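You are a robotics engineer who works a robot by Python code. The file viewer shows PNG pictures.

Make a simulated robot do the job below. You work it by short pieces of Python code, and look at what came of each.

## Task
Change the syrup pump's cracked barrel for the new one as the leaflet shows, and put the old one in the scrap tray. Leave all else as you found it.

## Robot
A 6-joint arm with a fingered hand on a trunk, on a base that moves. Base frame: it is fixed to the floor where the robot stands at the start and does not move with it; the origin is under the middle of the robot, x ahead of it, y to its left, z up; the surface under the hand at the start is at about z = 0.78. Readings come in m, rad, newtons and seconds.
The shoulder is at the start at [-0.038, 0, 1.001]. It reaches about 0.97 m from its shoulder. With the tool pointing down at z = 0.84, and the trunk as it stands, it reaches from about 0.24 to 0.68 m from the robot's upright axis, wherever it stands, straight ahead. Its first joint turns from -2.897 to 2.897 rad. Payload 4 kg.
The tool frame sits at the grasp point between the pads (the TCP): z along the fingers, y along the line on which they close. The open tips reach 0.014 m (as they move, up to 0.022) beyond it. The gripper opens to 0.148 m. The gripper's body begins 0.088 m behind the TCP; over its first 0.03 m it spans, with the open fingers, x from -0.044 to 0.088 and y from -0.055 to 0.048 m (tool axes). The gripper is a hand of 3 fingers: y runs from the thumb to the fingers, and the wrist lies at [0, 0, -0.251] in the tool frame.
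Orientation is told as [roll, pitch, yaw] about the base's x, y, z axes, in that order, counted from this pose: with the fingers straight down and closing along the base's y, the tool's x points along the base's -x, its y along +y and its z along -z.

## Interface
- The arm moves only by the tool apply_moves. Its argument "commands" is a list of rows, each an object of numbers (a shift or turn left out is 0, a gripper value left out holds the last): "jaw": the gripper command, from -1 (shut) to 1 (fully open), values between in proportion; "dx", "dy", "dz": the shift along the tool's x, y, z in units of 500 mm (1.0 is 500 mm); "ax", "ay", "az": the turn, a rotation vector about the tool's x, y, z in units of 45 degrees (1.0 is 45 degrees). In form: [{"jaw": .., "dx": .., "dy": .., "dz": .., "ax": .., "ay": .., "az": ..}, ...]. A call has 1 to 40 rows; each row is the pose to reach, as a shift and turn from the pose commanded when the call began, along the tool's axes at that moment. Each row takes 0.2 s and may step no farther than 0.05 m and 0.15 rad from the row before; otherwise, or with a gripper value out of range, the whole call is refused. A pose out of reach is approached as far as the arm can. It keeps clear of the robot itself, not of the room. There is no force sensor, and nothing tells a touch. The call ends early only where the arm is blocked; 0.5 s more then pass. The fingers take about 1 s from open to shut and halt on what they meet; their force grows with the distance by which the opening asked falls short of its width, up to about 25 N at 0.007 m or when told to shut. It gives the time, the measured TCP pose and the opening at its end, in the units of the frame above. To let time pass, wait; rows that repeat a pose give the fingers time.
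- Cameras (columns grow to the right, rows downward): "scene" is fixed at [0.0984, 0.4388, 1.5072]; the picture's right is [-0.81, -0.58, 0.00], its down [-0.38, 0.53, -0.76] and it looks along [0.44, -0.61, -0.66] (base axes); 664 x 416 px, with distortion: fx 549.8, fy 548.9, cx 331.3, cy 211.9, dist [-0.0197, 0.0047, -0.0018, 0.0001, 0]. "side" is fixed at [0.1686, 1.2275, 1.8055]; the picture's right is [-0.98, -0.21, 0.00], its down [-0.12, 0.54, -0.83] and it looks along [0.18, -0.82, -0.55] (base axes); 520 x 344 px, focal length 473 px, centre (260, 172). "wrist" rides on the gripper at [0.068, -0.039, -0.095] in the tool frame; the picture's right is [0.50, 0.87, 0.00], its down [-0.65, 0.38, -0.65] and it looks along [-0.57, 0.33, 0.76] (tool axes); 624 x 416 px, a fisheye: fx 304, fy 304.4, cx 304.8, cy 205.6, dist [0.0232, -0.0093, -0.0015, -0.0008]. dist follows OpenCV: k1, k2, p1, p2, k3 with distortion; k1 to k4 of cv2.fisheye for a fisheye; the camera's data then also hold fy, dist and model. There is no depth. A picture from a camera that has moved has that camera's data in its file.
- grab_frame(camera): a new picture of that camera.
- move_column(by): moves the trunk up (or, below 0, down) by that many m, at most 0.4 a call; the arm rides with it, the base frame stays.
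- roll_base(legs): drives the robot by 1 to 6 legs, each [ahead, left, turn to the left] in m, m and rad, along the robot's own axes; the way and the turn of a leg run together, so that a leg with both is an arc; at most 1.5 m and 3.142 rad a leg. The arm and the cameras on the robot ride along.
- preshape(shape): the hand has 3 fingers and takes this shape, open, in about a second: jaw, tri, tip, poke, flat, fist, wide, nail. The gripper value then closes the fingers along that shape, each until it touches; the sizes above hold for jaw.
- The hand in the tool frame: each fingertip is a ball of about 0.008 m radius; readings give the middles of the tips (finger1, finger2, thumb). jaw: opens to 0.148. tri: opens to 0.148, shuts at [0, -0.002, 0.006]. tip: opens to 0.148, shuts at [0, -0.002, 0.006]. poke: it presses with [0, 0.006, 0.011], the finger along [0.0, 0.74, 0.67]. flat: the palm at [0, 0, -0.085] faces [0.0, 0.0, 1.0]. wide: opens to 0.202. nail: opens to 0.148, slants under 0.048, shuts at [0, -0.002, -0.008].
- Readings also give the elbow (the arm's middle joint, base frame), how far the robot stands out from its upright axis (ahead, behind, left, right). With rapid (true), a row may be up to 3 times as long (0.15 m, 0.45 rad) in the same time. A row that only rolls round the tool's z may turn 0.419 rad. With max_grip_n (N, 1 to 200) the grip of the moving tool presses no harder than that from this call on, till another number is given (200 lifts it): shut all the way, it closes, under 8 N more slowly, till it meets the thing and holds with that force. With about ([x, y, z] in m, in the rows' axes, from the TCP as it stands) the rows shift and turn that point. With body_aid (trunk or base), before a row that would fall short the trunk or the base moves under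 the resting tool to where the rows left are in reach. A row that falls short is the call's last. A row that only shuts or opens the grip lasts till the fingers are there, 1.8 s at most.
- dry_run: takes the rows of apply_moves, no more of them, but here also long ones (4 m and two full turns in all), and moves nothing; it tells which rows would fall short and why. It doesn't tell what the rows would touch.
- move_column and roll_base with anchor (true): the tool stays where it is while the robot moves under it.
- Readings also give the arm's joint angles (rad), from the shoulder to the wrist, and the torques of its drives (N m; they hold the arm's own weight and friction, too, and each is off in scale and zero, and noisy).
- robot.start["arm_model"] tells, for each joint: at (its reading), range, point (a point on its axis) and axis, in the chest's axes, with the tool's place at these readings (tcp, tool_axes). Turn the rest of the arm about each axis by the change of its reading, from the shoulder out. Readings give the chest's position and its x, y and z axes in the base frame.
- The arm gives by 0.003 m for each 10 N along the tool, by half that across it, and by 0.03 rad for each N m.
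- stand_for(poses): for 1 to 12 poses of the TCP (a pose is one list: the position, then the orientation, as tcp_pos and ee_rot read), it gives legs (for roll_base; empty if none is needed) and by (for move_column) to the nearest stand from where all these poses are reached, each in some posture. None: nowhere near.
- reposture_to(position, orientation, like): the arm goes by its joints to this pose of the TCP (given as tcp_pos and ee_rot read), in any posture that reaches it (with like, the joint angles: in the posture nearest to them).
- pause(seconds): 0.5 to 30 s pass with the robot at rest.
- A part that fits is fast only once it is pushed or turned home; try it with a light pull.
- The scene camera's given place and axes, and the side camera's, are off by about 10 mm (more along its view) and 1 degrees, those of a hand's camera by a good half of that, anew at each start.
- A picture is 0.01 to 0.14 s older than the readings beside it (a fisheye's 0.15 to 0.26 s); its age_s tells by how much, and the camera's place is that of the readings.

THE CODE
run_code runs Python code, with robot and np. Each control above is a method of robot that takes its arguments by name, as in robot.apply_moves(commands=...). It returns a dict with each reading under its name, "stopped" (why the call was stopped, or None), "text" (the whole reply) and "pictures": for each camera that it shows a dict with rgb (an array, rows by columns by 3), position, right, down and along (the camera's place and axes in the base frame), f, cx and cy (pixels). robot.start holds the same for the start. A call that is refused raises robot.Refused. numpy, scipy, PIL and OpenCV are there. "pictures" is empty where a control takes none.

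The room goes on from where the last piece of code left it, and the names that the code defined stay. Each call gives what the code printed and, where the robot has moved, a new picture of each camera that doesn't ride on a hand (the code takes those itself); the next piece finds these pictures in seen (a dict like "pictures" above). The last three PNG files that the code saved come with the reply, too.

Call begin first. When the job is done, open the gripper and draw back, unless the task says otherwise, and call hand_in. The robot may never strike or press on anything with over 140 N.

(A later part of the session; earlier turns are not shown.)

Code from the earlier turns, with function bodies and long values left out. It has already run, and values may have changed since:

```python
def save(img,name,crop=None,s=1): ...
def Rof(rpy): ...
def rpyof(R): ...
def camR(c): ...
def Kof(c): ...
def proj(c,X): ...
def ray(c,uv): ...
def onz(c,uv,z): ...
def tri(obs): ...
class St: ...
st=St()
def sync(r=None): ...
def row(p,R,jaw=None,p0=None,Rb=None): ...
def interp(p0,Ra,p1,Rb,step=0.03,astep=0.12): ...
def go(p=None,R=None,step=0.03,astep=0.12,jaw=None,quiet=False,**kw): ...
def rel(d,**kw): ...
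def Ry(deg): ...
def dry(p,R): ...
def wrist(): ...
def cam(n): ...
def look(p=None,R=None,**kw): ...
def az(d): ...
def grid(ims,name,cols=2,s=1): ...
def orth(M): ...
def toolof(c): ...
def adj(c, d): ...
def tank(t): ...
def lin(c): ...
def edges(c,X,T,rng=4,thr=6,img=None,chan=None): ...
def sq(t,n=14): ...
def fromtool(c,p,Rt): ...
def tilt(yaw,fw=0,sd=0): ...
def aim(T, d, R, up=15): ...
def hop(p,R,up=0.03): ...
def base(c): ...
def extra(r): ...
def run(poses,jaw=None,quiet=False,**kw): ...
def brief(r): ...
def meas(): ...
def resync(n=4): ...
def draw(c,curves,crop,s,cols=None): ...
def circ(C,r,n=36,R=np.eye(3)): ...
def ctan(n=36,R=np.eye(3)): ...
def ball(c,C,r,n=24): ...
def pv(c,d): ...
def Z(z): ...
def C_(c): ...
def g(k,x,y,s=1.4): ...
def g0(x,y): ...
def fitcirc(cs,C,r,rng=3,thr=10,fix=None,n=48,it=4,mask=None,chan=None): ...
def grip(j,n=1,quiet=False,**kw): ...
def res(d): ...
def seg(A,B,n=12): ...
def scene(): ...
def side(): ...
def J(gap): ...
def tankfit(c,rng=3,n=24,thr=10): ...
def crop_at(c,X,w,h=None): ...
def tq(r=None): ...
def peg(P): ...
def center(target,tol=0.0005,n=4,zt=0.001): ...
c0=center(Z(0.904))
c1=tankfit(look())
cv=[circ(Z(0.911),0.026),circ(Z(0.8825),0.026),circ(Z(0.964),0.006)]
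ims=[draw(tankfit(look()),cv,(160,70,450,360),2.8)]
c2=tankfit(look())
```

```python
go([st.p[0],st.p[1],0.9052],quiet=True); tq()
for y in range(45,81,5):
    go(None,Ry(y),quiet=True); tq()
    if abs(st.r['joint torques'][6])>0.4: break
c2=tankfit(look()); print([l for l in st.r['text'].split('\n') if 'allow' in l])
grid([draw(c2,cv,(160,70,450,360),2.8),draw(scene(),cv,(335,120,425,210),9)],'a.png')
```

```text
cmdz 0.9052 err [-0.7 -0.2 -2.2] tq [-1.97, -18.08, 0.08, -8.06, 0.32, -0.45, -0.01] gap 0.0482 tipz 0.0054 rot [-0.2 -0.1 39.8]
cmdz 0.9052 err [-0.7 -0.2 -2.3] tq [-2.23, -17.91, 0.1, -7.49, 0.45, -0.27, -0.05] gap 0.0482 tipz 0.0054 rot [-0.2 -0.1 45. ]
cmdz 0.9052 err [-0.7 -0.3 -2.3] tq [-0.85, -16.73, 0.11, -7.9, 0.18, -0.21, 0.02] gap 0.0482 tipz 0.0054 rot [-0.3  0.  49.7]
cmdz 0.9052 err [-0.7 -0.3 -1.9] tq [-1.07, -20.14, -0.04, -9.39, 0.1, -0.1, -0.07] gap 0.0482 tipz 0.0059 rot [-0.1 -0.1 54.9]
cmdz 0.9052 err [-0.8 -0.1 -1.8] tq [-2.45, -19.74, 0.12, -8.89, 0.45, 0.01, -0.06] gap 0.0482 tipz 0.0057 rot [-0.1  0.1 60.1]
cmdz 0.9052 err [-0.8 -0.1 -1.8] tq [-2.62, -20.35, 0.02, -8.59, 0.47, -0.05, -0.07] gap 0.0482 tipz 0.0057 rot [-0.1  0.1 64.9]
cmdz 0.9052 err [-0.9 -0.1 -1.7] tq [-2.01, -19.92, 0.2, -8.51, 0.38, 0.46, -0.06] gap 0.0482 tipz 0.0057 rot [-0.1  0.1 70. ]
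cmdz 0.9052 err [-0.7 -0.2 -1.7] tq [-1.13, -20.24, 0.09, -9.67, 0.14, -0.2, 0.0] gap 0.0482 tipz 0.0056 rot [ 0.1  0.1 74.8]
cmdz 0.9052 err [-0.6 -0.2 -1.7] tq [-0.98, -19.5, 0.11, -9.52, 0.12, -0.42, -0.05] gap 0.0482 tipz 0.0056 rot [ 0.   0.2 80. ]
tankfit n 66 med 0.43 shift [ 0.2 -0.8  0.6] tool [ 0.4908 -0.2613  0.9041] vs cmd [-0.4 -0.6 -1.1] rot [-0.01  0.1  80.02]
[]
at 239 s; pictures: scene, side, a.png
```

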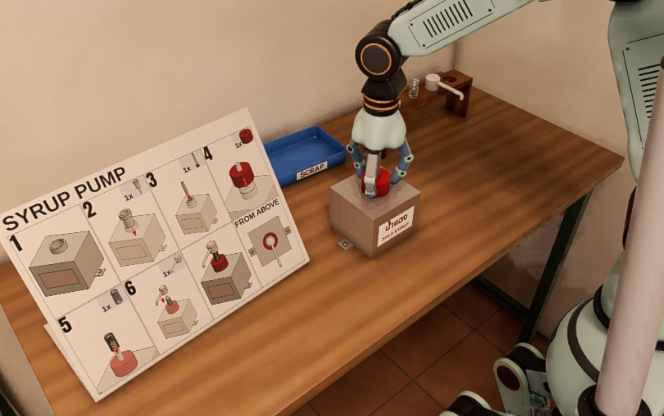

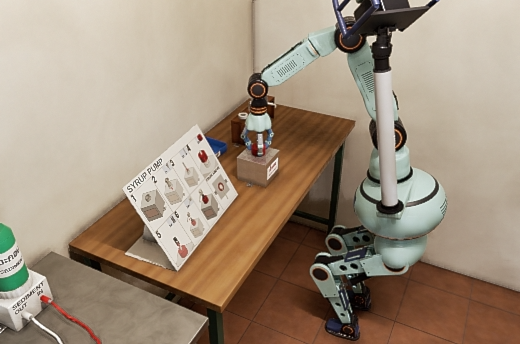

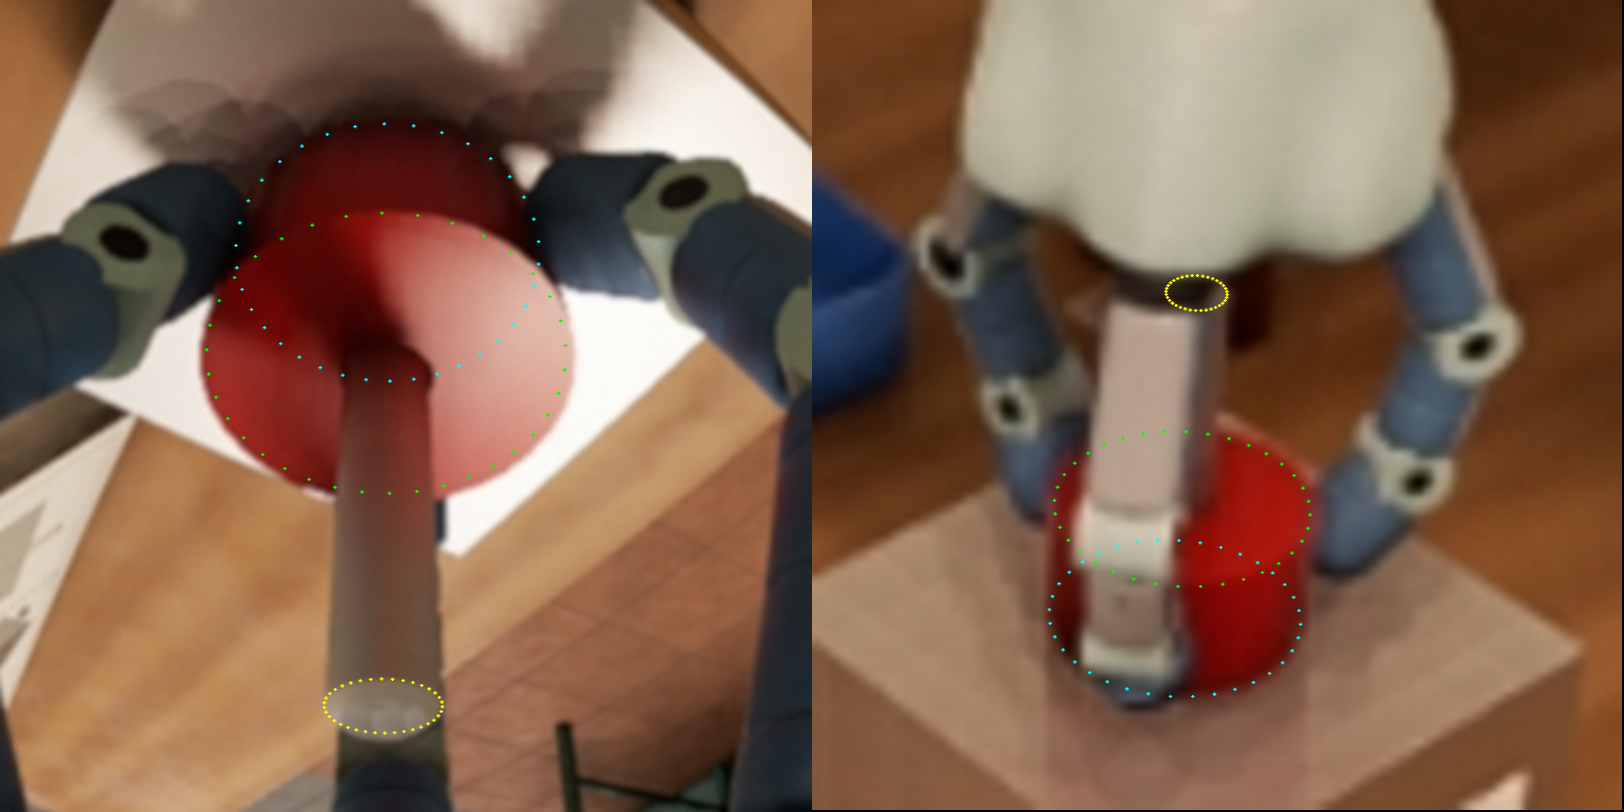

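```python
go([st.p[0],st.p[1],0.9040],quiet=True)
grip(J(0.075))
def collarz(c):
    # height of the collar's top rim on the pump axis, from the near half of the rim plus sides
    return fitcirc([c],Z(0.911),0.0265,rng=4,thr=8,fix=[0,1],n=72)
go(None,Ry(25),astep=0.3,quiet=True); ca=center(Z(0.9033),n=2); print('now',collarz(ca),'before',collarz(c0))
grid([draw(k,cv,(210,90,400,260),4.5) for k in (c0,ca)],'a.png')
```

```text
jaw 0.013513513513513598 gap 0.0746 [[0.0394, 0.023, 0.0053], [-0.039, 0.0233, 0.0058], [0.0008, -0.0446, 0.0064]] [0.4904, -0.2607, 0.9014]
tankfit n 75 med 0.35 shift [-0.3 -0.8 -0.2] tool [ 0.4907 -0.2614  0.9038] vs cmd [-0.5 -0.7 -0.2] rot [-0.05  0.   25.1 ]
tankfit n 75 med 0.44 shift [-0.6 -0.5 -0.2] tool [ 0.4904 -0.2609  0.9032] vs cmd [-0.5 -0.6 -0.4] rot [-0.1   0.04 25.1 ]
now (array([ 0.4904, -0.2609,  0.9123,  0.0269]), np.float64(0.15), 66) before (array([ 0.4904, -0.2609,  0.9118,  0.027 ]), np.float64(0.13), 66)
at 244 s; pictures: scene, side, a.png
```

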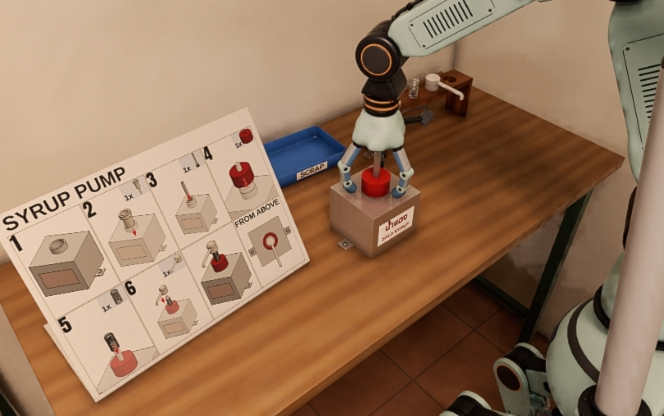

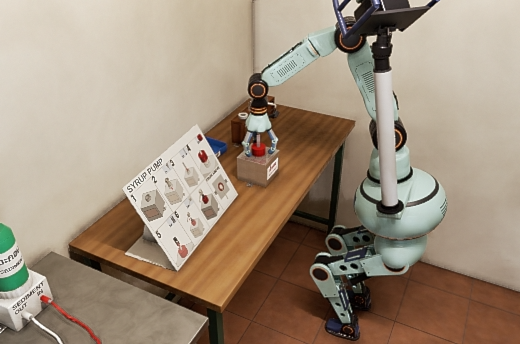

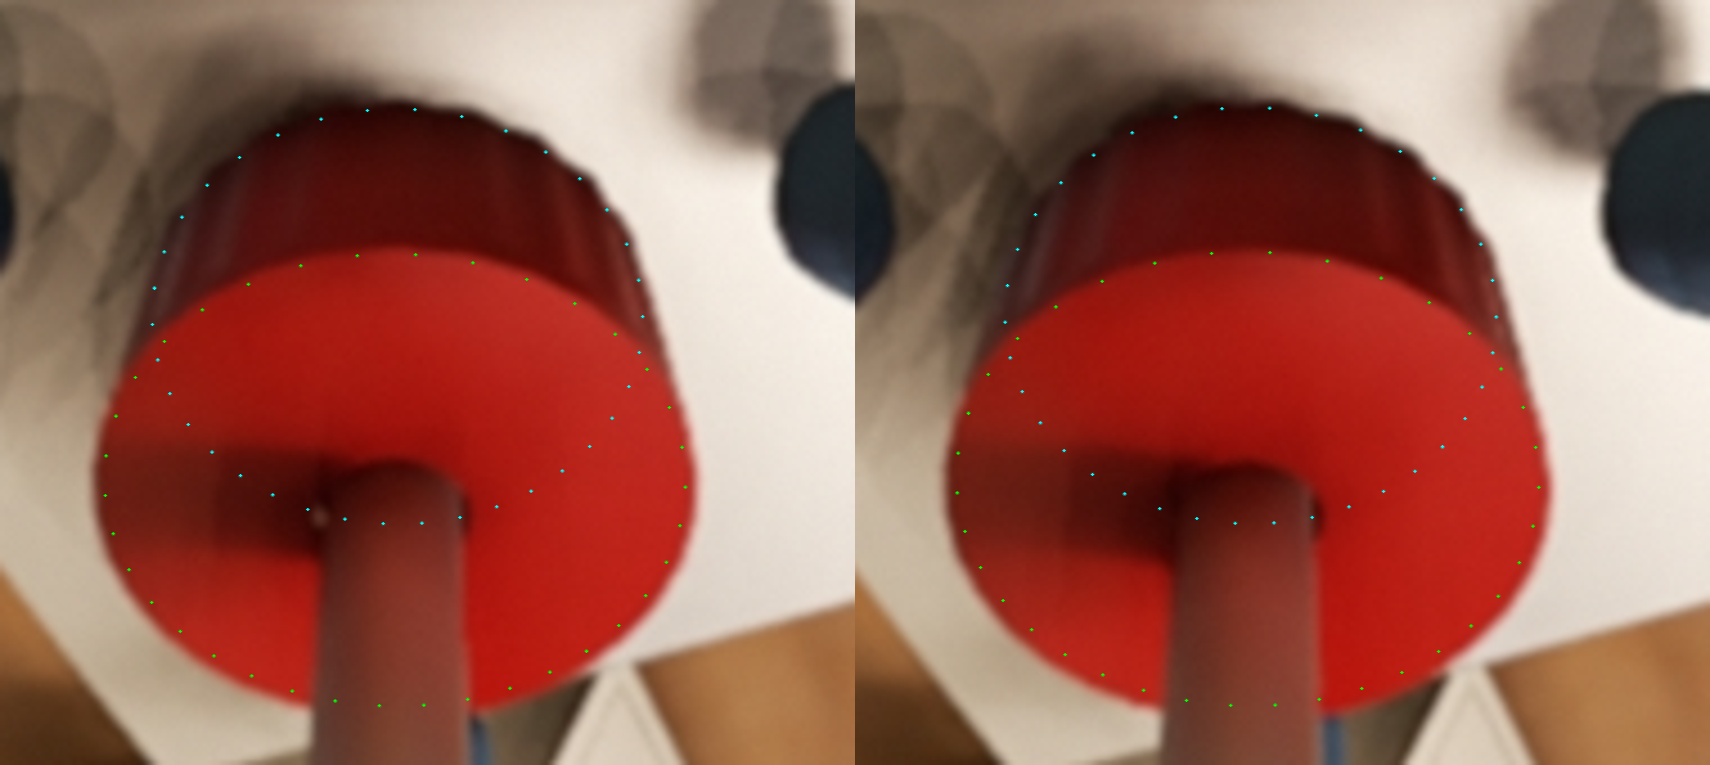

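```python
def turn_to(y0,y1,dz=0,astep=20,**kw):
    n=max(1,int(np.ceil(abs(y1-y0)/astep))); p0=st.p.copy()
    return run([(p0+[0,0,dz*i/n],Ry(y0+(y1-y0)*i/n)) for i in range(1,n+1)],quiet=True,**kw)
turn_to(25,-215); c=center(Z(0.9035),n=3); tq(); print(collarz(c))
grip(J(0.060)); grip(-1,max_grip_n=20); tq()
rel([0,0,0.001],quiet=True)
yaw=-215; total=55
for i in range(8):
    turn_to(yaw,yaw+15,0.003*15/360,astep=8); yaw+=15; total+=15; print(total,end=' '); tq()
c2=tankfit(look()); print(collarz(c2))
grid([draw(c2,cv,(160,70,450,360),2.8),draw(scene(),cv,(335,120,425,210),9)],'a.png')
```

```text
tankfit n 78 med 0.42 shift [ 0.6 -0.9  0.6] tool [ 0.4905 -0.2607  0.9035] vs cmd [-0.4 -0.5 -0.1] rot [ -0.01  -0.25 145.11]
cmdz 0.9036 err [-1.4  0.  -0.5] tq [-0.72, -15.69, 0.24, -6.32, 0.02, -0.06, -0.05] gap 0.0746 tipz 0.0059 rot [  0.   -0.2 145.1]
(array([ 0.4904, -0.2609,  0.9122,  0.027 ]), np.float64(0.24), 66)
jaw -0.18918918918918914 gap 0.0595 [[0.0324, 0.0194, 0.0066], [-0.0335, 0.0192, 0.0052], [-0.0003, -0.0375, 0.0053]] [0.4895, -0.2602, 0.9031]
jaw -1 gap 0.0493 [[0.029, 0.0157, 0.0055], [-0.0267, 0.015, 0.0057], [0.0002, -0.0328, 0.004]] [0.4895, -0.2599, 0.9026]
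cmdz 0.9036 err [-1.4  0.3 -1. ] tq [-0.47, -16.22, 0.13, -6.6, -0.19, -0.21, 0.06] gap 0.0493 tipz 0.0051 rot [  0.   -0.2 145.1]
70 cmdz 0.9047 err [-1.6  0.2 -1.7] tq [-0.93, -19.02, 0.11, -8.51, 0.04, -0.08, 0.01] gap 0.049 tipz 0.0052 rot [  0.1  -0.1 160. ]
85 cmdz 0.9048 err [-1.4  0.2 -1.6] tq [-1.62, -17.94, 0.15, -9.32, 0.2, -0.65, -0.07] gap 0.049 tipz 0.0052 rot [  0.1  -0.4 174.9]
100 cmdz 0.9049 err [-1.6 -0.1 -1.6] tq [-1.64, -18.22, 0.27, -8.78, 0.03, -0.38, -0.02] gap 0.049 tipz 0.0052 rot [  -0.2   -0.1 -170.2]
115 cmdz 0.9051 err [-1.3 -0.1 -1.6] tq [-2.65, -18.77, 0.11, -8.57, 0.62, -0.52, -0.05] gap 0.049 tipz 0.0056 rot [   0.    -0.1 -155. ]
130 cmdz 0.9052 err [-1.1 -1.5 -0.2] tq [-1.84, -19.48, 0.16, -9.88, 0.29, -0.6, -0.03] gap 0.049 tipz 0.0061 rot [   0.    -0.2 -139.9]
145 cmdz 0.9053 err [-1.  -1.7 -0.3] tq [-1.78, -18.35, -0.04, -9.61, 0.31, -0.66, -0.01] gap 0.0491 tipz 0.0061 rot [  -0.1   -0.2 -124.8]
160 cmdz 0.9054 err [-0.7 -1.7 -0.2] tq [-1.93, -18.26, 0.15, -9.55, 0.41, -0.74, -0.02] gap 0.0491 tipz 0.0058 rot [   0.    -0.3 -109.9]
175 cmdz 0.9056 err [-0.6 -1.5 -0.3] tq [-3.3, -18.08, 0.12, -9.33, 0.77, -0.61, -0.03] gap 0.0491 tipz 0.0058 rot [  0.2  -0.2 -94.8]
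tankfit n 71 med 0.29 shift [-0.6  0.6 -0.6] tool [ 0.4903 -0.261   0.904 ] vs cmd [-0.6 -0.8 -1.5] rot [  0.1   -0.11 -94.79]
(array([ 0.4904, -0.2609,  0.9131,  0.0269]), np.float64(0.19), 59)
at 257 s; pictures: scene, side, a.png
```

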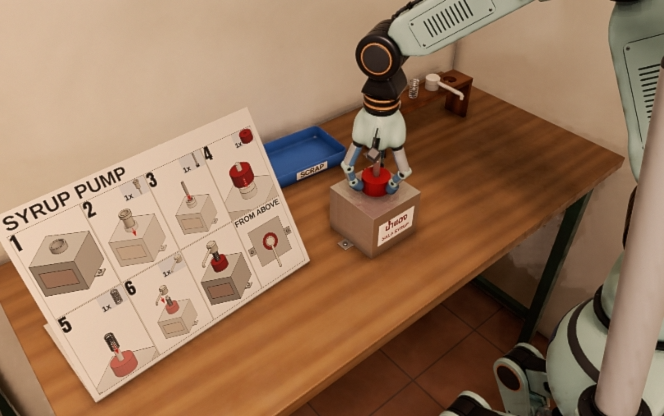

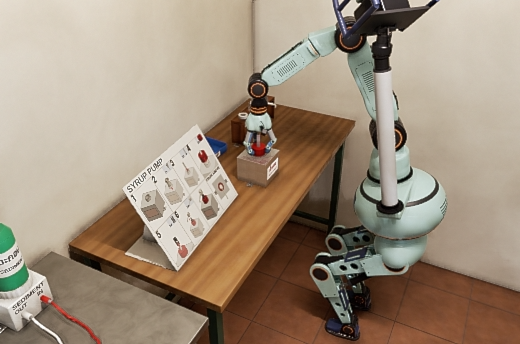

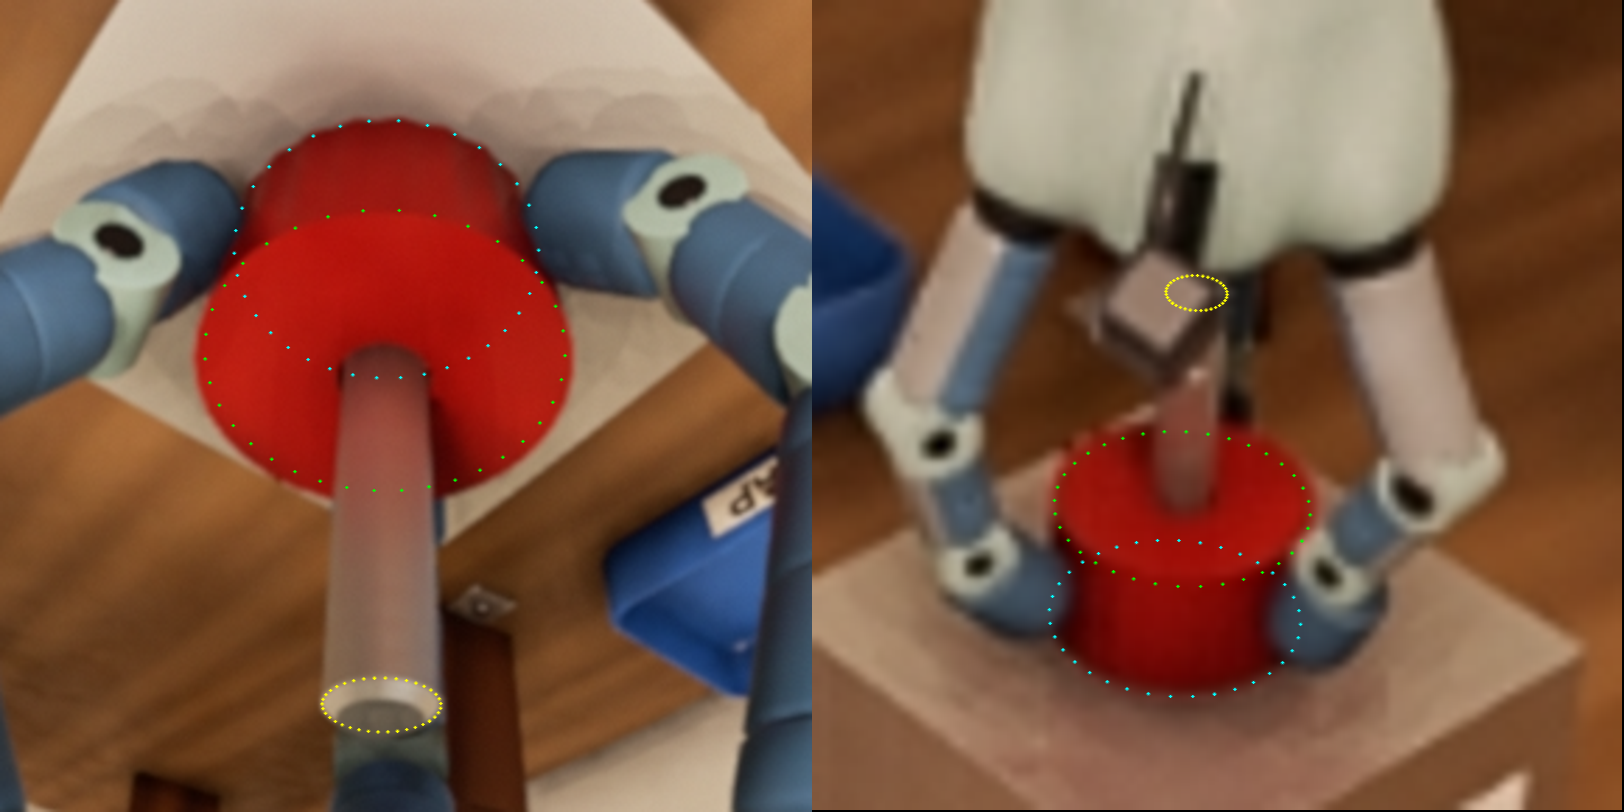

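```python
rel([-0.0004,-0.0005,0],quiet=True)
def unscrew(nmax):
    global yaw,total
    for i in range(nmax):
        turn_to(yaw,yaw+15,0.003*15/360,astep=8); yaw+=15; total+=15; print(total,end=' '); tq()
        if st.r['joint torques'][1]>-16.2 and st.r['joint torques'][3]>-7.7: print('free?'); break
unscrew(11)
c2=tankfit(look()); print(collarz(c2))
grid([draw(c2,cv,(160,70,450,360),2.8),draw(scene(),cv,(335,120,425,210),9)],'a.png')
```

```text
190 cmdz 0.9057 err [-0.3 -1.4 -1.5] tq [-2.21, -18.04, 0.1, -8.42, 0.49, 0.01, -0.03] gap 0.0488 tipz 0.0058 rot [  0.1  -0.2 -79.9]
205 cmdz 0.9058 err [-0.4 -1.3 -1.5] tq [-1.44, -18.59, 0.23, -7.03, 0.36, 0.44, -0.04] gap 0.0488 tipz 0.0058 rot [  0.1  -0.2 -64.7]
220 cmdz 0.9059 err [-0.3 -1.2 -1.6] tq [-1.51, -16.78, 0.23, -6.46, 0.45, 0.63, 0.03] gap 0.0488 tipz 0.0059 rot [  0.3   0.1 -49.9]
235 cmdz 0.9061 err [-0.3 -1.1 -1.5] tq [-1.41, -18.66, 0.17, -6.67, 0.38, 0.62, 0.0] gap 0.0488 tipz 0.0059 rot [ -0.1  -0.2 -34.8]
250 cmdz 0.9062 err [-0.2 -0.9 -1.7] tq [-1.81, -17.64, -0.02, -6.26, 0.21, 0.5, -0.01] gap 0.049 tipz 0.0057 rot [  0.   -0.3 -19.8]
265 cmdz 0.9063 err [-0.4  0.7 -1.3] tq [-1.29, -17.44, 0.16, -5.95, 0.09, 0.72, -0.03] gap 0.049 tipz 0.0057 rot [-0.1  0.  -5.1]
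280 cmdz 0.9064 err [-0.6  0.6 -1.1] tq [-0.2, -17.99, 0.12, -6.91, -0.36, 0.5, -0.05] gap 0.049 tipz 0.0057 rot [-0.2 -0.2 10.1]
295 cmdz 0.9066 err [-0.7  0.8 -1.2] tq [0.3, -18.51, 0.01, -6.9, -0.3, 0.49, -0.03] gap 0.049 tipz 0.006 rot [-0.1  0.  24.9]
310 cmdz 0.9067 err [-0.9  0.8 -1.4] tq [-0.31, -16.84, 0.05, -6.47, -0.4, 0.67, -0.02] gap 0.0489 tipz 0.006 rot [-0.2  0.2 40. ]
325 cmdz 0.9068 err [-0.9  0.9 -1.3] tq [-0.78, -16.88, 0.35, -7.32, -0.14, -0.06, 0.0] gap 0.0489 tipz 0.006 rot [-0.3 -0.1 54.9]
340 cmdz 0.9069 err [-0.2  0.6 -0.5] tq [-0.35, -17.09, 0.19, -7.42, 0.0, -0.19, -0.04] gap 0.0489 tipz 0.0057 rot [-0.1  0.1 70.2]
tankfit n 72 med 0.37 shift [-0.5 -1.7 -0.1] tool [ 0.4902 -0.2612  0.9057] vs cmd [-0.3 -0.5 -1.2] rot [-0.22  0.04 70.04]
(array([ 0.4904, -0.2609,  0.9146,  0.027 ]), np.float64(0.37), 65)
at 266 s; pictures: scene, side, a.png
```

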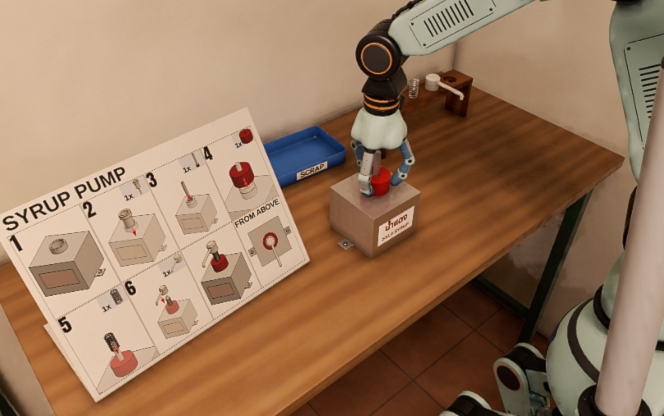

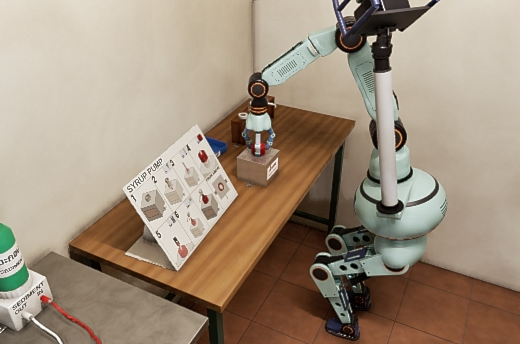

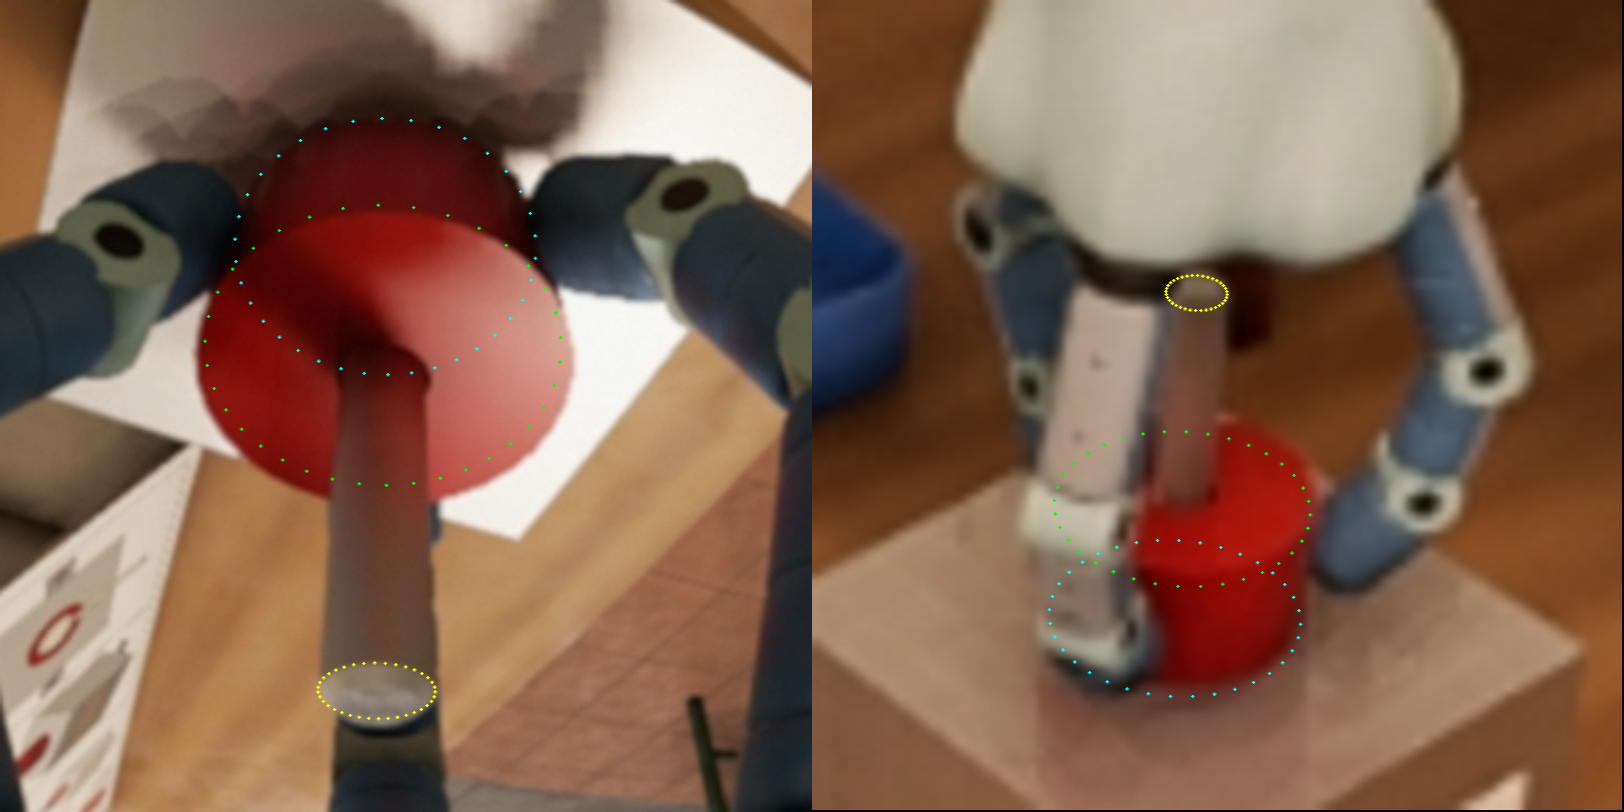

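```python
def trypull(d=0.003):
    z0=st.r['tcp_pos'][2]; rel([0,0,d],quiet=True); print('pull',end=' '); tq()
    free=st.r['joint torques'][1]>-18.5
    if not free: rel([0,0,-d],quiet=True)
    return free
free=trypull()
if not free:
    rel([0,0,-0.001],quiet=True); grip(J(0.075)); turn_to(yaw,-215); yaw=-215
    c=center(Z(0.9063),n=3); print(collarz(c))
    grip(J(0.060)); grip(-1,max_grip_n=20); rel([0,0,0.001],quiet=True); tq()
    for k in range(6):
        unscrew(3)
        free=trypull()
        if free: break
print(free,total,yaw)
c2=tankfit(look()); print(collarz(c2))
grid([draw(c2,cv,(160,70,450,360),2.8),draw(scene(),cv,(335,120,425,210),9)],'a.png')
```

```text
pull cmdz 0.9099 err [-0.2  0.5 -3. ] tq [0.13, -20.21, 0.17, -10.09, -0.65, -0.2, 0.02] gap 0.049 tipz 0.0059 rot [ 0.1  0.1 70.2]
jaw 0.013513513513513598 gap 0.0753 [[0.039, 0.0214, 0.0059], [-0.0402, 0.0226, 0.0063], [0.0004, -0.0457, 0.0059]] [0.4902, -0.2616, 0.9055]
tankfit n 79 med 0.46 shift [ 0.1  0.  -0. ] tool [ 0.4907 -0.2604  0.905 ] vs cmd [ 0.1  0.3 -0.9] rot [ -0.1    0.01 145.1 ]
tankfit n 75 med 0.49 shift [0.5 0.3 0.1] tool [ 0.4906 -0.2612  0.9057] vs cmd [ 0.4 -0.  -1.4] rot [ -0.14  -0.04 145.13]
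(array([ 0.4904, -0.2609,  0.9146,  0.0271]), np.float64(0.25), 64)
jaw -0.18918918918918914 gap 0.0573 [[0.0316, 0.0181, 0.006], [-0.032, 0.0175, 0.0056], [0.0001, -0.0381, 0.0071]] [0.4902, -0.2614, 0.906]
jaw -1 gap 0.0487 [[0.0265, 0.0166, 0.0063], [-0.0266, 0.0161, 0.0064], [-0.0003, -0.0309, 0.0055]] [0.49, -0.2609, 0.905]
cmdz 0.9081 err [-0.5  0.2 -2.8] tq [-0.06, -18.34, 0.03, -7.2, -0.17, 0.4, -0.1] gap 0.0486 tipz 0.0061 rot [ -0.2   0.  145.1]
355 cmdz 0.9082 err [-0.5  0.2 -2.7] tq [-0.18, -18.46, 0.14, -7.0, -0.28, 0.5, -0.05] gap 0.0486 tipz 0.006 rot [ -0.3   0.  160.3]
370 cmdz 0.9084 err [ 0.3  0.3 -2.3] tq [-1.68, -17.59, 0.07, -6.77, 0.28, 0.74, -0.01] gap 0.0484 tipz 0.006 rot [  0.2  -0.2 175.2]
385 cmdz 0.9085 err [ 0.3  0.3 -2.1] tq [-1.16, -19.16, 0.1, -7.28, 0.3, 0.83, -0.02] gap 0.0482 tipz 0.006 rot [   0.1    0.1 -169.9]
pull cmdz 0.9115 err [ 0.3  0.3 -4.9] tq [-1.56, -20.84, 0.07, -8.24, 0.28, 0.97, 0.0] gap 0.0483 tipz 0.006 rot [   0.1   -0.1 -169.9]
400 cmdz 0.9086 err [ 0.3  0.4 -2.2] tq [-1.25, -17.68, 0.15, -6.97, 0.29, 0.8, -0.04] gap 0.0483 tipz 0.006 rot [   0.2    0.2 -154.9]
415 cmdz 0.9087 err [ 0.4  0.3 -2.1] tq [-1.14, -18.33, 0.11, -6.5, 0.2, 0.68, -0.06] gap 0.0482 tipz 0.006 rot [   0.2   -0.1 -139.9]
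430 cmdz 0.9089 err [ 1.3  0.5 -2. ] tq [0.16, -18.02, -0.04, -7.2, -0.21, 0.58, 0.01] gap 0.0483 tipz 0.006 rot [   0.     0.  -124.8]
pull cmdz 0.9119 err [ 1.3  0.5 -4.6] tq [-0.38, -21.6, -0.12, -9.06, -0.28, 0.8, 0.0] gap 0.0482 tipz 0.006 rot [  -0.1    0.  -124.8]
445 cmdz 0.9090 err [ 1.4  0.5 -1.7] tq [-0.14, -19.36, 0.04, -8.26, -0.25, 0.57, -0.06] gap 0.0482 tipz 0.006 rot [  -0.1    0.2 -110. ]
460 cmdz 0.9091 err [ 0.2 -0.1 -3.2] tq [-1.27, -19.37, -0.06, -7.93, 0.01, 0.83, -0.06] gap 0.0479 tipz 0.0058 rot [  0.1   0.1 -95.1]
475 cmdz 0.9092 err [ 0.2 -0.2 -3.3] tq [-0.25, -19.59, -0.18, -7.85, -0.47, 0.72, -0.04] gap 0.0479 tipz 0.0058 rot [ -0.1   0.1 -80. ]
pull cmdz 0.9122 err [ 0.3 -0.3 -5.9] tq [-0.16, -22.24, 0.25, -9.41, -0.28, 0.87, -0.1] gap 0.0479 tipz 0.0057 rot [ -0.3  -0.1 -79.7]
490 cmdz 0.9094 err [ 0.4 -0.2 -3.4] tq [-0.24, -18.41, 0.24, -7.25, -0.48, 0.55, -0.02] gap 0.0479 tipz 0.0055 rot [ -0.4   0.  -65. ]
505 cmdz 0.9095 err [ 0.  -0.4 -3.2] tq [0.6, -19.9, 0.08, -6.95, -0.68, 1.17, -0.07] gap 0.0475 tipz 0.0057 rot [ -0.3   0.  -50. ]
520 cmdz 0.9096 err [-0.1 -0.4 -3.2] tq [0.58, -19.47, 0.04, -7.33, -0.72, 1.21, -0.02] gap 0.0475 tipz 0.0057 rot [ -0.2  -0.1 -35.1]
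pull cmdz 0.9126 err [ 0.7  0.4 -5.1] tq [-0.44, -21.73, 0.13, -9.25, -0.49, 0.9, 0.0] gap 0.0475 tipz 0.0059 rot [ -0.3  -0.1 -34.8]
535 cmdz 0.9097 err [ 0.8  0.4 -2.4] tq [-0.12, -19.69, 0.04, -8.15, -0.41, 0.61, -0.01] gap 0.0475 tipz 0.0059 rot [ -0.3   0.  -19.9]
550 cmdz 0.9099 err [ 0.7  0.4 -2.4] tq [-0.39, -19.86, 0.0, -7.47, -0.32, 0.75, -0.07] gap 0.0474 tipz 0.0059 rot [ 0.1  0.2 -5.1]
565 cmdz 0.9100 err [ 0.7  0.4 -2.4] tq [-0.23, -19.94, 0.13, -7.88, -0.46, 0.51, -0.04] gap 0.0474 tipz 0.0059 rot [-0.1  0.  10. ]
pull cmdz 0.9130 err [-0.6  0.2 -4.2] tq [0.37, -23.3, 0.23, -9.45, -0.49, 1.33, -0.08] gap 0.0473 tipz 0.0059 rot [-0.1  0.  10.1]
580 cmdz 0.9101 err [ 0.4  0.7 -2.5] tq [-1.43, -17.77, 0.06, -7.03, 0.04, 0.87, -0.05] gap 0.0469 tipz 0.0061 rot [-0.4  0.1 24.9]
595 cmdz 0.9102 err [ 0.4  0.6 -2.4] tq [-0.2, -18.71, 0.06, -7.09, -0.41, 0.45, -0.06] gap 0.0468 tipz 0.0061 rot [-0.3 -0.1 40. ]
610 cmdz 0.9104 err [ 0.3  0.5 -2.5] tq [-1.18, -18.48, 0.26, -7.83, -0.11, 0.15, -0.09] gap 0.0469 tipz 0.006 rot [-0.1 -0.1 54.9]
pull cmdz 0.9134 err [ 0.  -0.3 -4. ] tq [-0.17, -21.96, 0.05, -9.64, -0.21, 0.57, -0.02] gap 0.0469 tipz 0.0061 rot [-0.1  0.1 54.9]
False 610 55
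tankfit n 72 med 0.47 shift [-0.8 -0.3 -0.3] tool [ 0.4897 -0.2615  0.9082] vs cmd [-0.5 -0.3 -2.2] rot [-0.11 -0.12 54.9 ]
(array([ 0.4904, -0.2609,  0.9167,  0.027 ]), np.float64(0.25), 67)
at 296 s; pictures: scene, side, a.png
```

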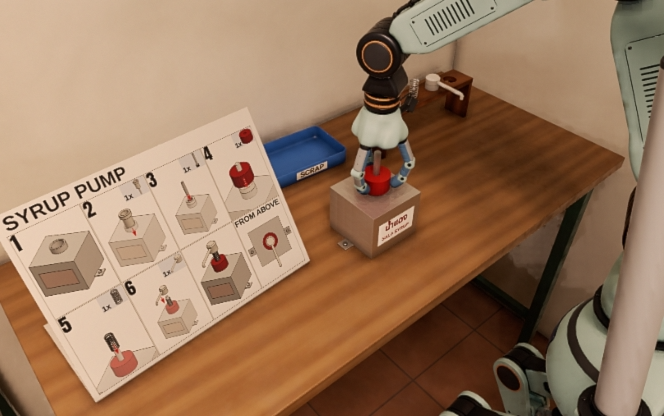

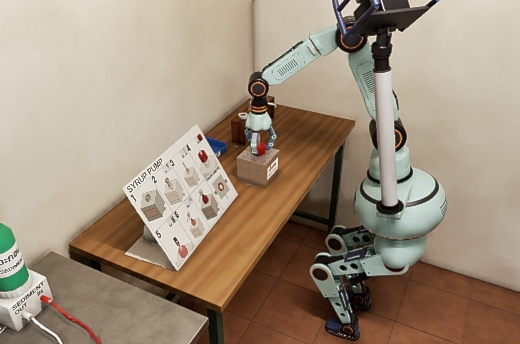

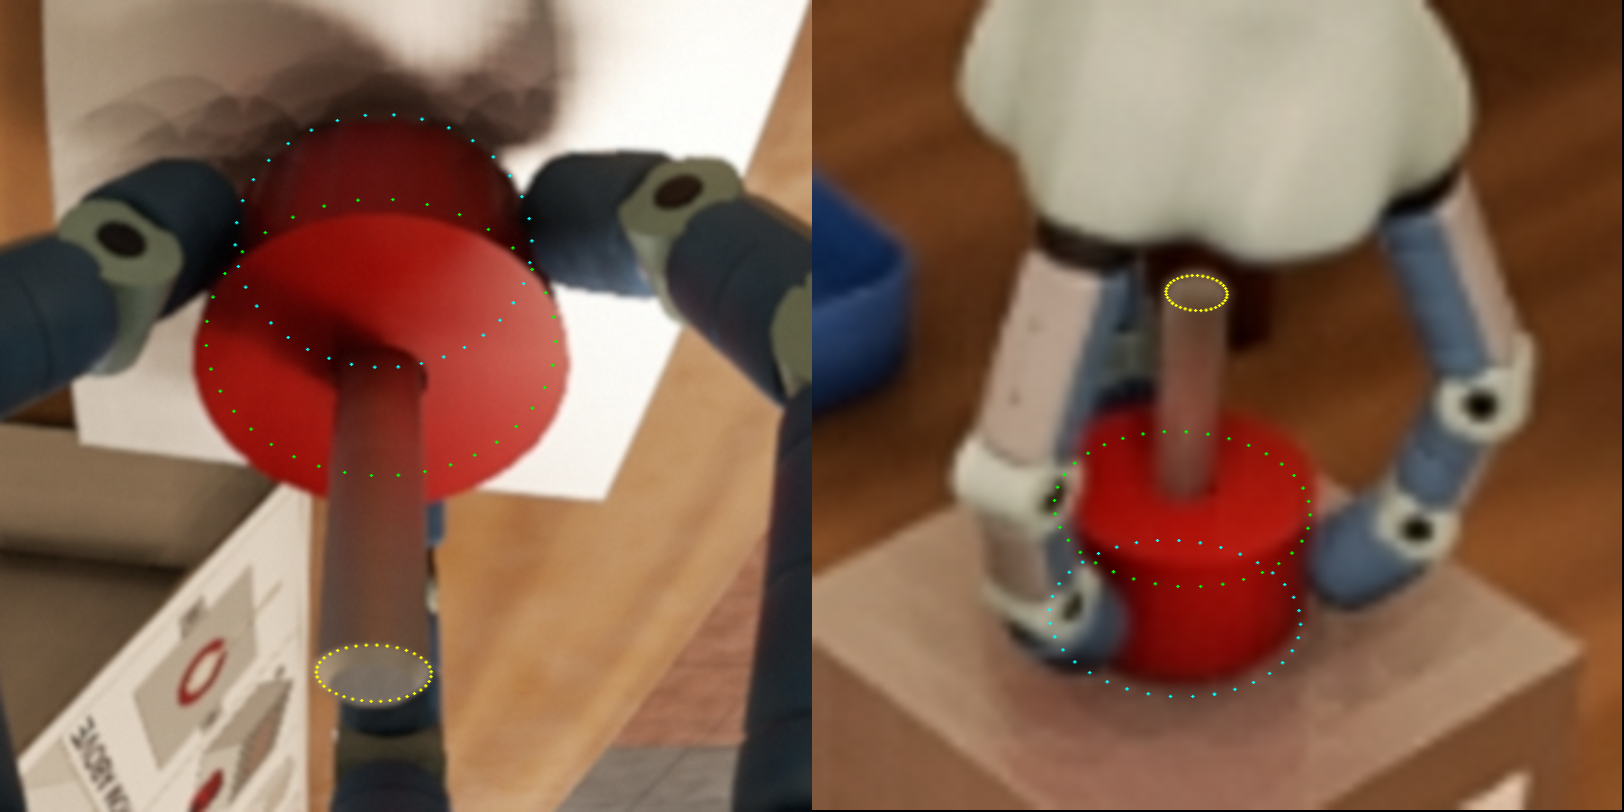

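```python
rel([0,0,-0.002],quiet=True); grip(J(0.075)); turn_to(yaw,-215); yaw=-215
c=center(Z(0.9085),n=3); print(collarz(c))
grip(J(0.060)); grip(-1,max_grip_n=20); tq(); rel([0,0,0.0015],quiet=True); tq()
for k in range(6):
    unscrew(3)
    free=trypull(0.002)
    if free: break
print(free,total,yaw)
c2=tankfit(look()); print(collarz(c2))
grid([draw(c2,cv,(160,70,450,360),2.8),draw(scene(),cv,(335,120,425,210),9)],'a.png')
```

```text
jaw 0.013513513513513598 gap 0.0755 [[0.0395, 0.022, 0.0064], [-0.0397, 0.0232, 0.0061], [-0.0003, -0.046, 0.0059]] [0.4896, -0.2615, 0.9072]
tankfit n 75 med 0.45 shift [1.1 0.2 0.4] tool [ 0.4903 -0.2614  0.9068] vs cmd [ 0.  -0.2 -1.6] rot [  0.14  -0.17 145.06]
tankfit n 72 med 0.52 shift [0.8 0.3 0.2] tool [ 0.4903 -0.2614  0.9083] vs cmd [-0.  -0.7 -1.6] rot [  0.16  -0.14 145.09]
tankfit n 75 med 0.49 shift [1.  0.4 1.1] tool [ 0.4905 -0.26    0.9083] vs cmd [ 0.1  0.2 -1.8] rot [  0.14  -0.14 145.13]
(array([ 0.4904, -0.2609,  0.9169,  0.027 ]), np.float64(0.29), 65)
jaw -0.18918918918918914 gap 0.0579 [[0.0335, 0.0196, 0.0065], [-0.0327, 0.0194, 0.0061], [-0.0005, -0.0367, 0.0056]] [0.4892, -0.2612, 0.9073]
jaw -1 gap 0.0483 [[0.0286, 0.017, 0.0057], [-0.0272, 0.0169, 0.0062], [-0.0007, -0.0321, 0.0054]] [0.4891, -0.2611, 0.907]
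cmdz 0.9101 err [-1.3 -0.8 -3.1] tq [-0.3, -15.98, 0.1, -6.63, 0.0, -0.14, -0.02] gap 0.0483 tipz 0.0058 rot [  0.2  -0.1 145.1]
cmdz 0.9116 err [-1.1 -0.7 -4.7] tq [-1.16, -18.35, 0.11, -7.88, -0.03, 0.12, 0.01] gap 0.0487 tipz 0.006 rot [  0.2  -0.2 145.1]
625 cmdz 0.9117 err [-1.2 -0.9 -4.6] tq [-1.06, -18.19, 0.12, -8.34, -0.08, -0.05, -0.04] gap 0.0482 tipz 0.006 rot [  0.2  -0.2 160. ]
640 cmdz 0.9118 err [-1.5 -1.1 -4.6] tq [-0.86, -18.85, 0.29, -8.66, -0.02, -0.37, -0.05] gap 0.0488 tipz 0.0061 rot [  0.2  -0.1 175.2]
655 cmdz 0.9120 err [-1.4 -1.2 -4.5] tq [-1.84, -19.7, 0.13, -10.58, 0.25, -0.85, -0.05] gap 0.0488 tipz 0.0061 rot [   0.2   -0.3 -170. ]
pull cmdz 0.9140 err [-1.7 -1.1 -6.3] tq [-2.64, -21.37, 0.15, -9.78, 0.48, -0.15, -0.04] gap 0.0488 tipz 0.0061 rot [   0.2   -0.3 -170. ]
670 cmdz 0.9121 err [-1.4 -1.1 -4.5] tq [-2.83, -19.67, 0.1, -10.68, 0.58, -0.93, -0.02] gap 0.0488 tipz 0.006 rot [   0.2   -0.2 -155. ]
685 cmdz 0.9122 err [-0.7 -1.3 -3.2] tq [-1.45, -19.03, -0.09, -8.7, 0.26, -0.39, -0.07] gap 0.0484 tipz 0.0059 rot [   0.3   -0.2 -140.1]
700 cmdz 0.9123 err [-0.7 -1.5 -3.2] tq [-2.28, -18.79, 0.02, -8.08, 0.59, 0.0, -0.04] gap 0.0484 tipz 0.0059 rot [   0.    -0.2 -125. ]
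pull cmdz 0.9143 err [-0.7 -1.5 -4.9] tq [-2.62, -20.98, 0.06, -9.39, 0.68, 0.18, -0.04] gap 0.0484 tipz 0.0059 rot [  -0.1   -0.3 -124.8]
715 cmdz 0.9125 err [-0.4 -1.5 -3. ] tq [-2.65, -19.03, 0.02, -9.01, 0.85, 0.05, 0.01] gap 0.0485 tipz 0.0061 rot [   0.1   -0.3 -110.1]
730 cmdz 0.9126 err [-1.1  0.1 -4.5] tq [-2.93, -18.65, 0.12, -7.76, 0.72, -0.1, -0.07] gap 0.0482 tipz 0.0062 rot [ -0.2  -0.2 -95.2]
745 cmdz 0.9127 err [-0.9 -0.1 -4.4] tq [-1.9, -17.95, 0.31, -8.33, 0.54, 0.15, -0.03] gap 0.0482 tipz 0.0056 rot [ -0.1  -0.3 -80.3]
pull cmdz 0.9147 err [-0.9 -0.2 -6.1] tq [-2.66, -20.41, 0.08, -9.05, 0.8, 0.28, -0.04] gap 0.0482 tipz 0.0059 rot [ -0.2  -0.3 -80.3]
760 cmdz 0.9128 err [-0.6 -0.2 -4.4] tq [-2.38, -17.84, 0.08, -8.13, 0.67, 0.15, -0.09] gap 0.0482 tipz 0.0058 rot [ -0.2  -0.2 -64.8]
775 cmdz 0.9130 err [-1.3 -2.  -4.1] tq [-3.35, -17.98, 0.19, -7.52, 0.95, 0.42, -0.07] gap 0.0482 tipz 0.0058 rot [ -0.3  -0.2 -50.1]
790 cmdz 0.9131 err [-1.2 -2.1 -4. ] tq [-1.69, -18.36, 0.3, -6.93, 0.39, 0.76, -0.05] gap 0.0481 tipz 0.0058 rot [ -0.2  -0.2 -35.2]
pull cmdz 0.9151 err [-1.1 -2.  -5.8] tq [-2.67, -19.26, 0.28, -8.66, 0.5, 0.25, -0.01] gap 0.048 tipz 0.0058 rot [ -0.2  -0.2 -35.2]
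805 cmdz 0.9132 err [-1.2 -1.8 -3.8] tq [-2.75, -19.24, 0.23, -6.71, 0.59, 0.89, -0.03] gap 0.0483 tipz 0.0058 rot [ -0.2  -0.1 -19.9]
820 cmdz 0.9133 err [ 1.9 -0.4 -3.8] tq [-2.74, -17.84, 0.0, -7.83, 0.65, 0.25, -0.06] gap 0.0483 tipz 0.0058 rot [-0.2 -0.2 -5.2]
835 cmdz 0.9135 err [ 1.5 -0.5 -3.7] tq [-1.93, -18.57, 0.12, -6.63, 0.27, 0.56, -0.07] gap 0.0478 tipz 0.0056 rot [0.  0.  9.9]
pull cmdz 0.9155 err [ 1.5 -0.4 -5.6] tq [-1.9, -19.83, -0.06, -7.82, 0.37, 0.81, -0.01] gap 0.0477 tipz 0.0056 rot [ 0.  0. 10.]
850 cmdz 0.9136 err [ 0.   0.1 -3.6] tq [-1.69, -17.15, 0.16, -6.24, 0.27, 0.61, 0.02] gap 0.0478 tipz 0.0056 rot [-0.2 -0.1 24.7]
865 cmdz 0.9137 err [-0.1  0.2 -3.5] tq [-1.49, -17.35, 0.08, -6.42, 0.35, 0.53, -0.02] gap 0.0477 tipz 0.0055 rot [-0.2  0.1 40. ]
880 cmdz 0.9138 err [ 0.   0.5 -3.4] tq [-2.09, -16.46, 0.07, -6.74, 0.38, 0.62, -0.06] gap 0.0474 tipz 0.0057 rot [-0.1 -0.1 55.2]
pull cmdz 0.9158 err [-0.5 -0.5 -5.1] tq [-1.2, -19.03, -0.09, -8.83, 0.11, 0.04, 0.01] gap 0.0475 tipz 0.0055 rot [ 0.1  0.2 55.1]
False 880 55
tankfit n 72 med 0.48 shift [ 0.3 -0.5  0.3] tool [ 0.4906 -0.2606  0.9104] vs cmd [ 0.2 -0.4 -3.4] rot [-0.05  0.09 55.06]
(array([ 0.4904, -0.2609,  0.919 ,  0.0271]), np.float64(0.23), 68)
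at 326 s; pictures: scene, side, a.png
```

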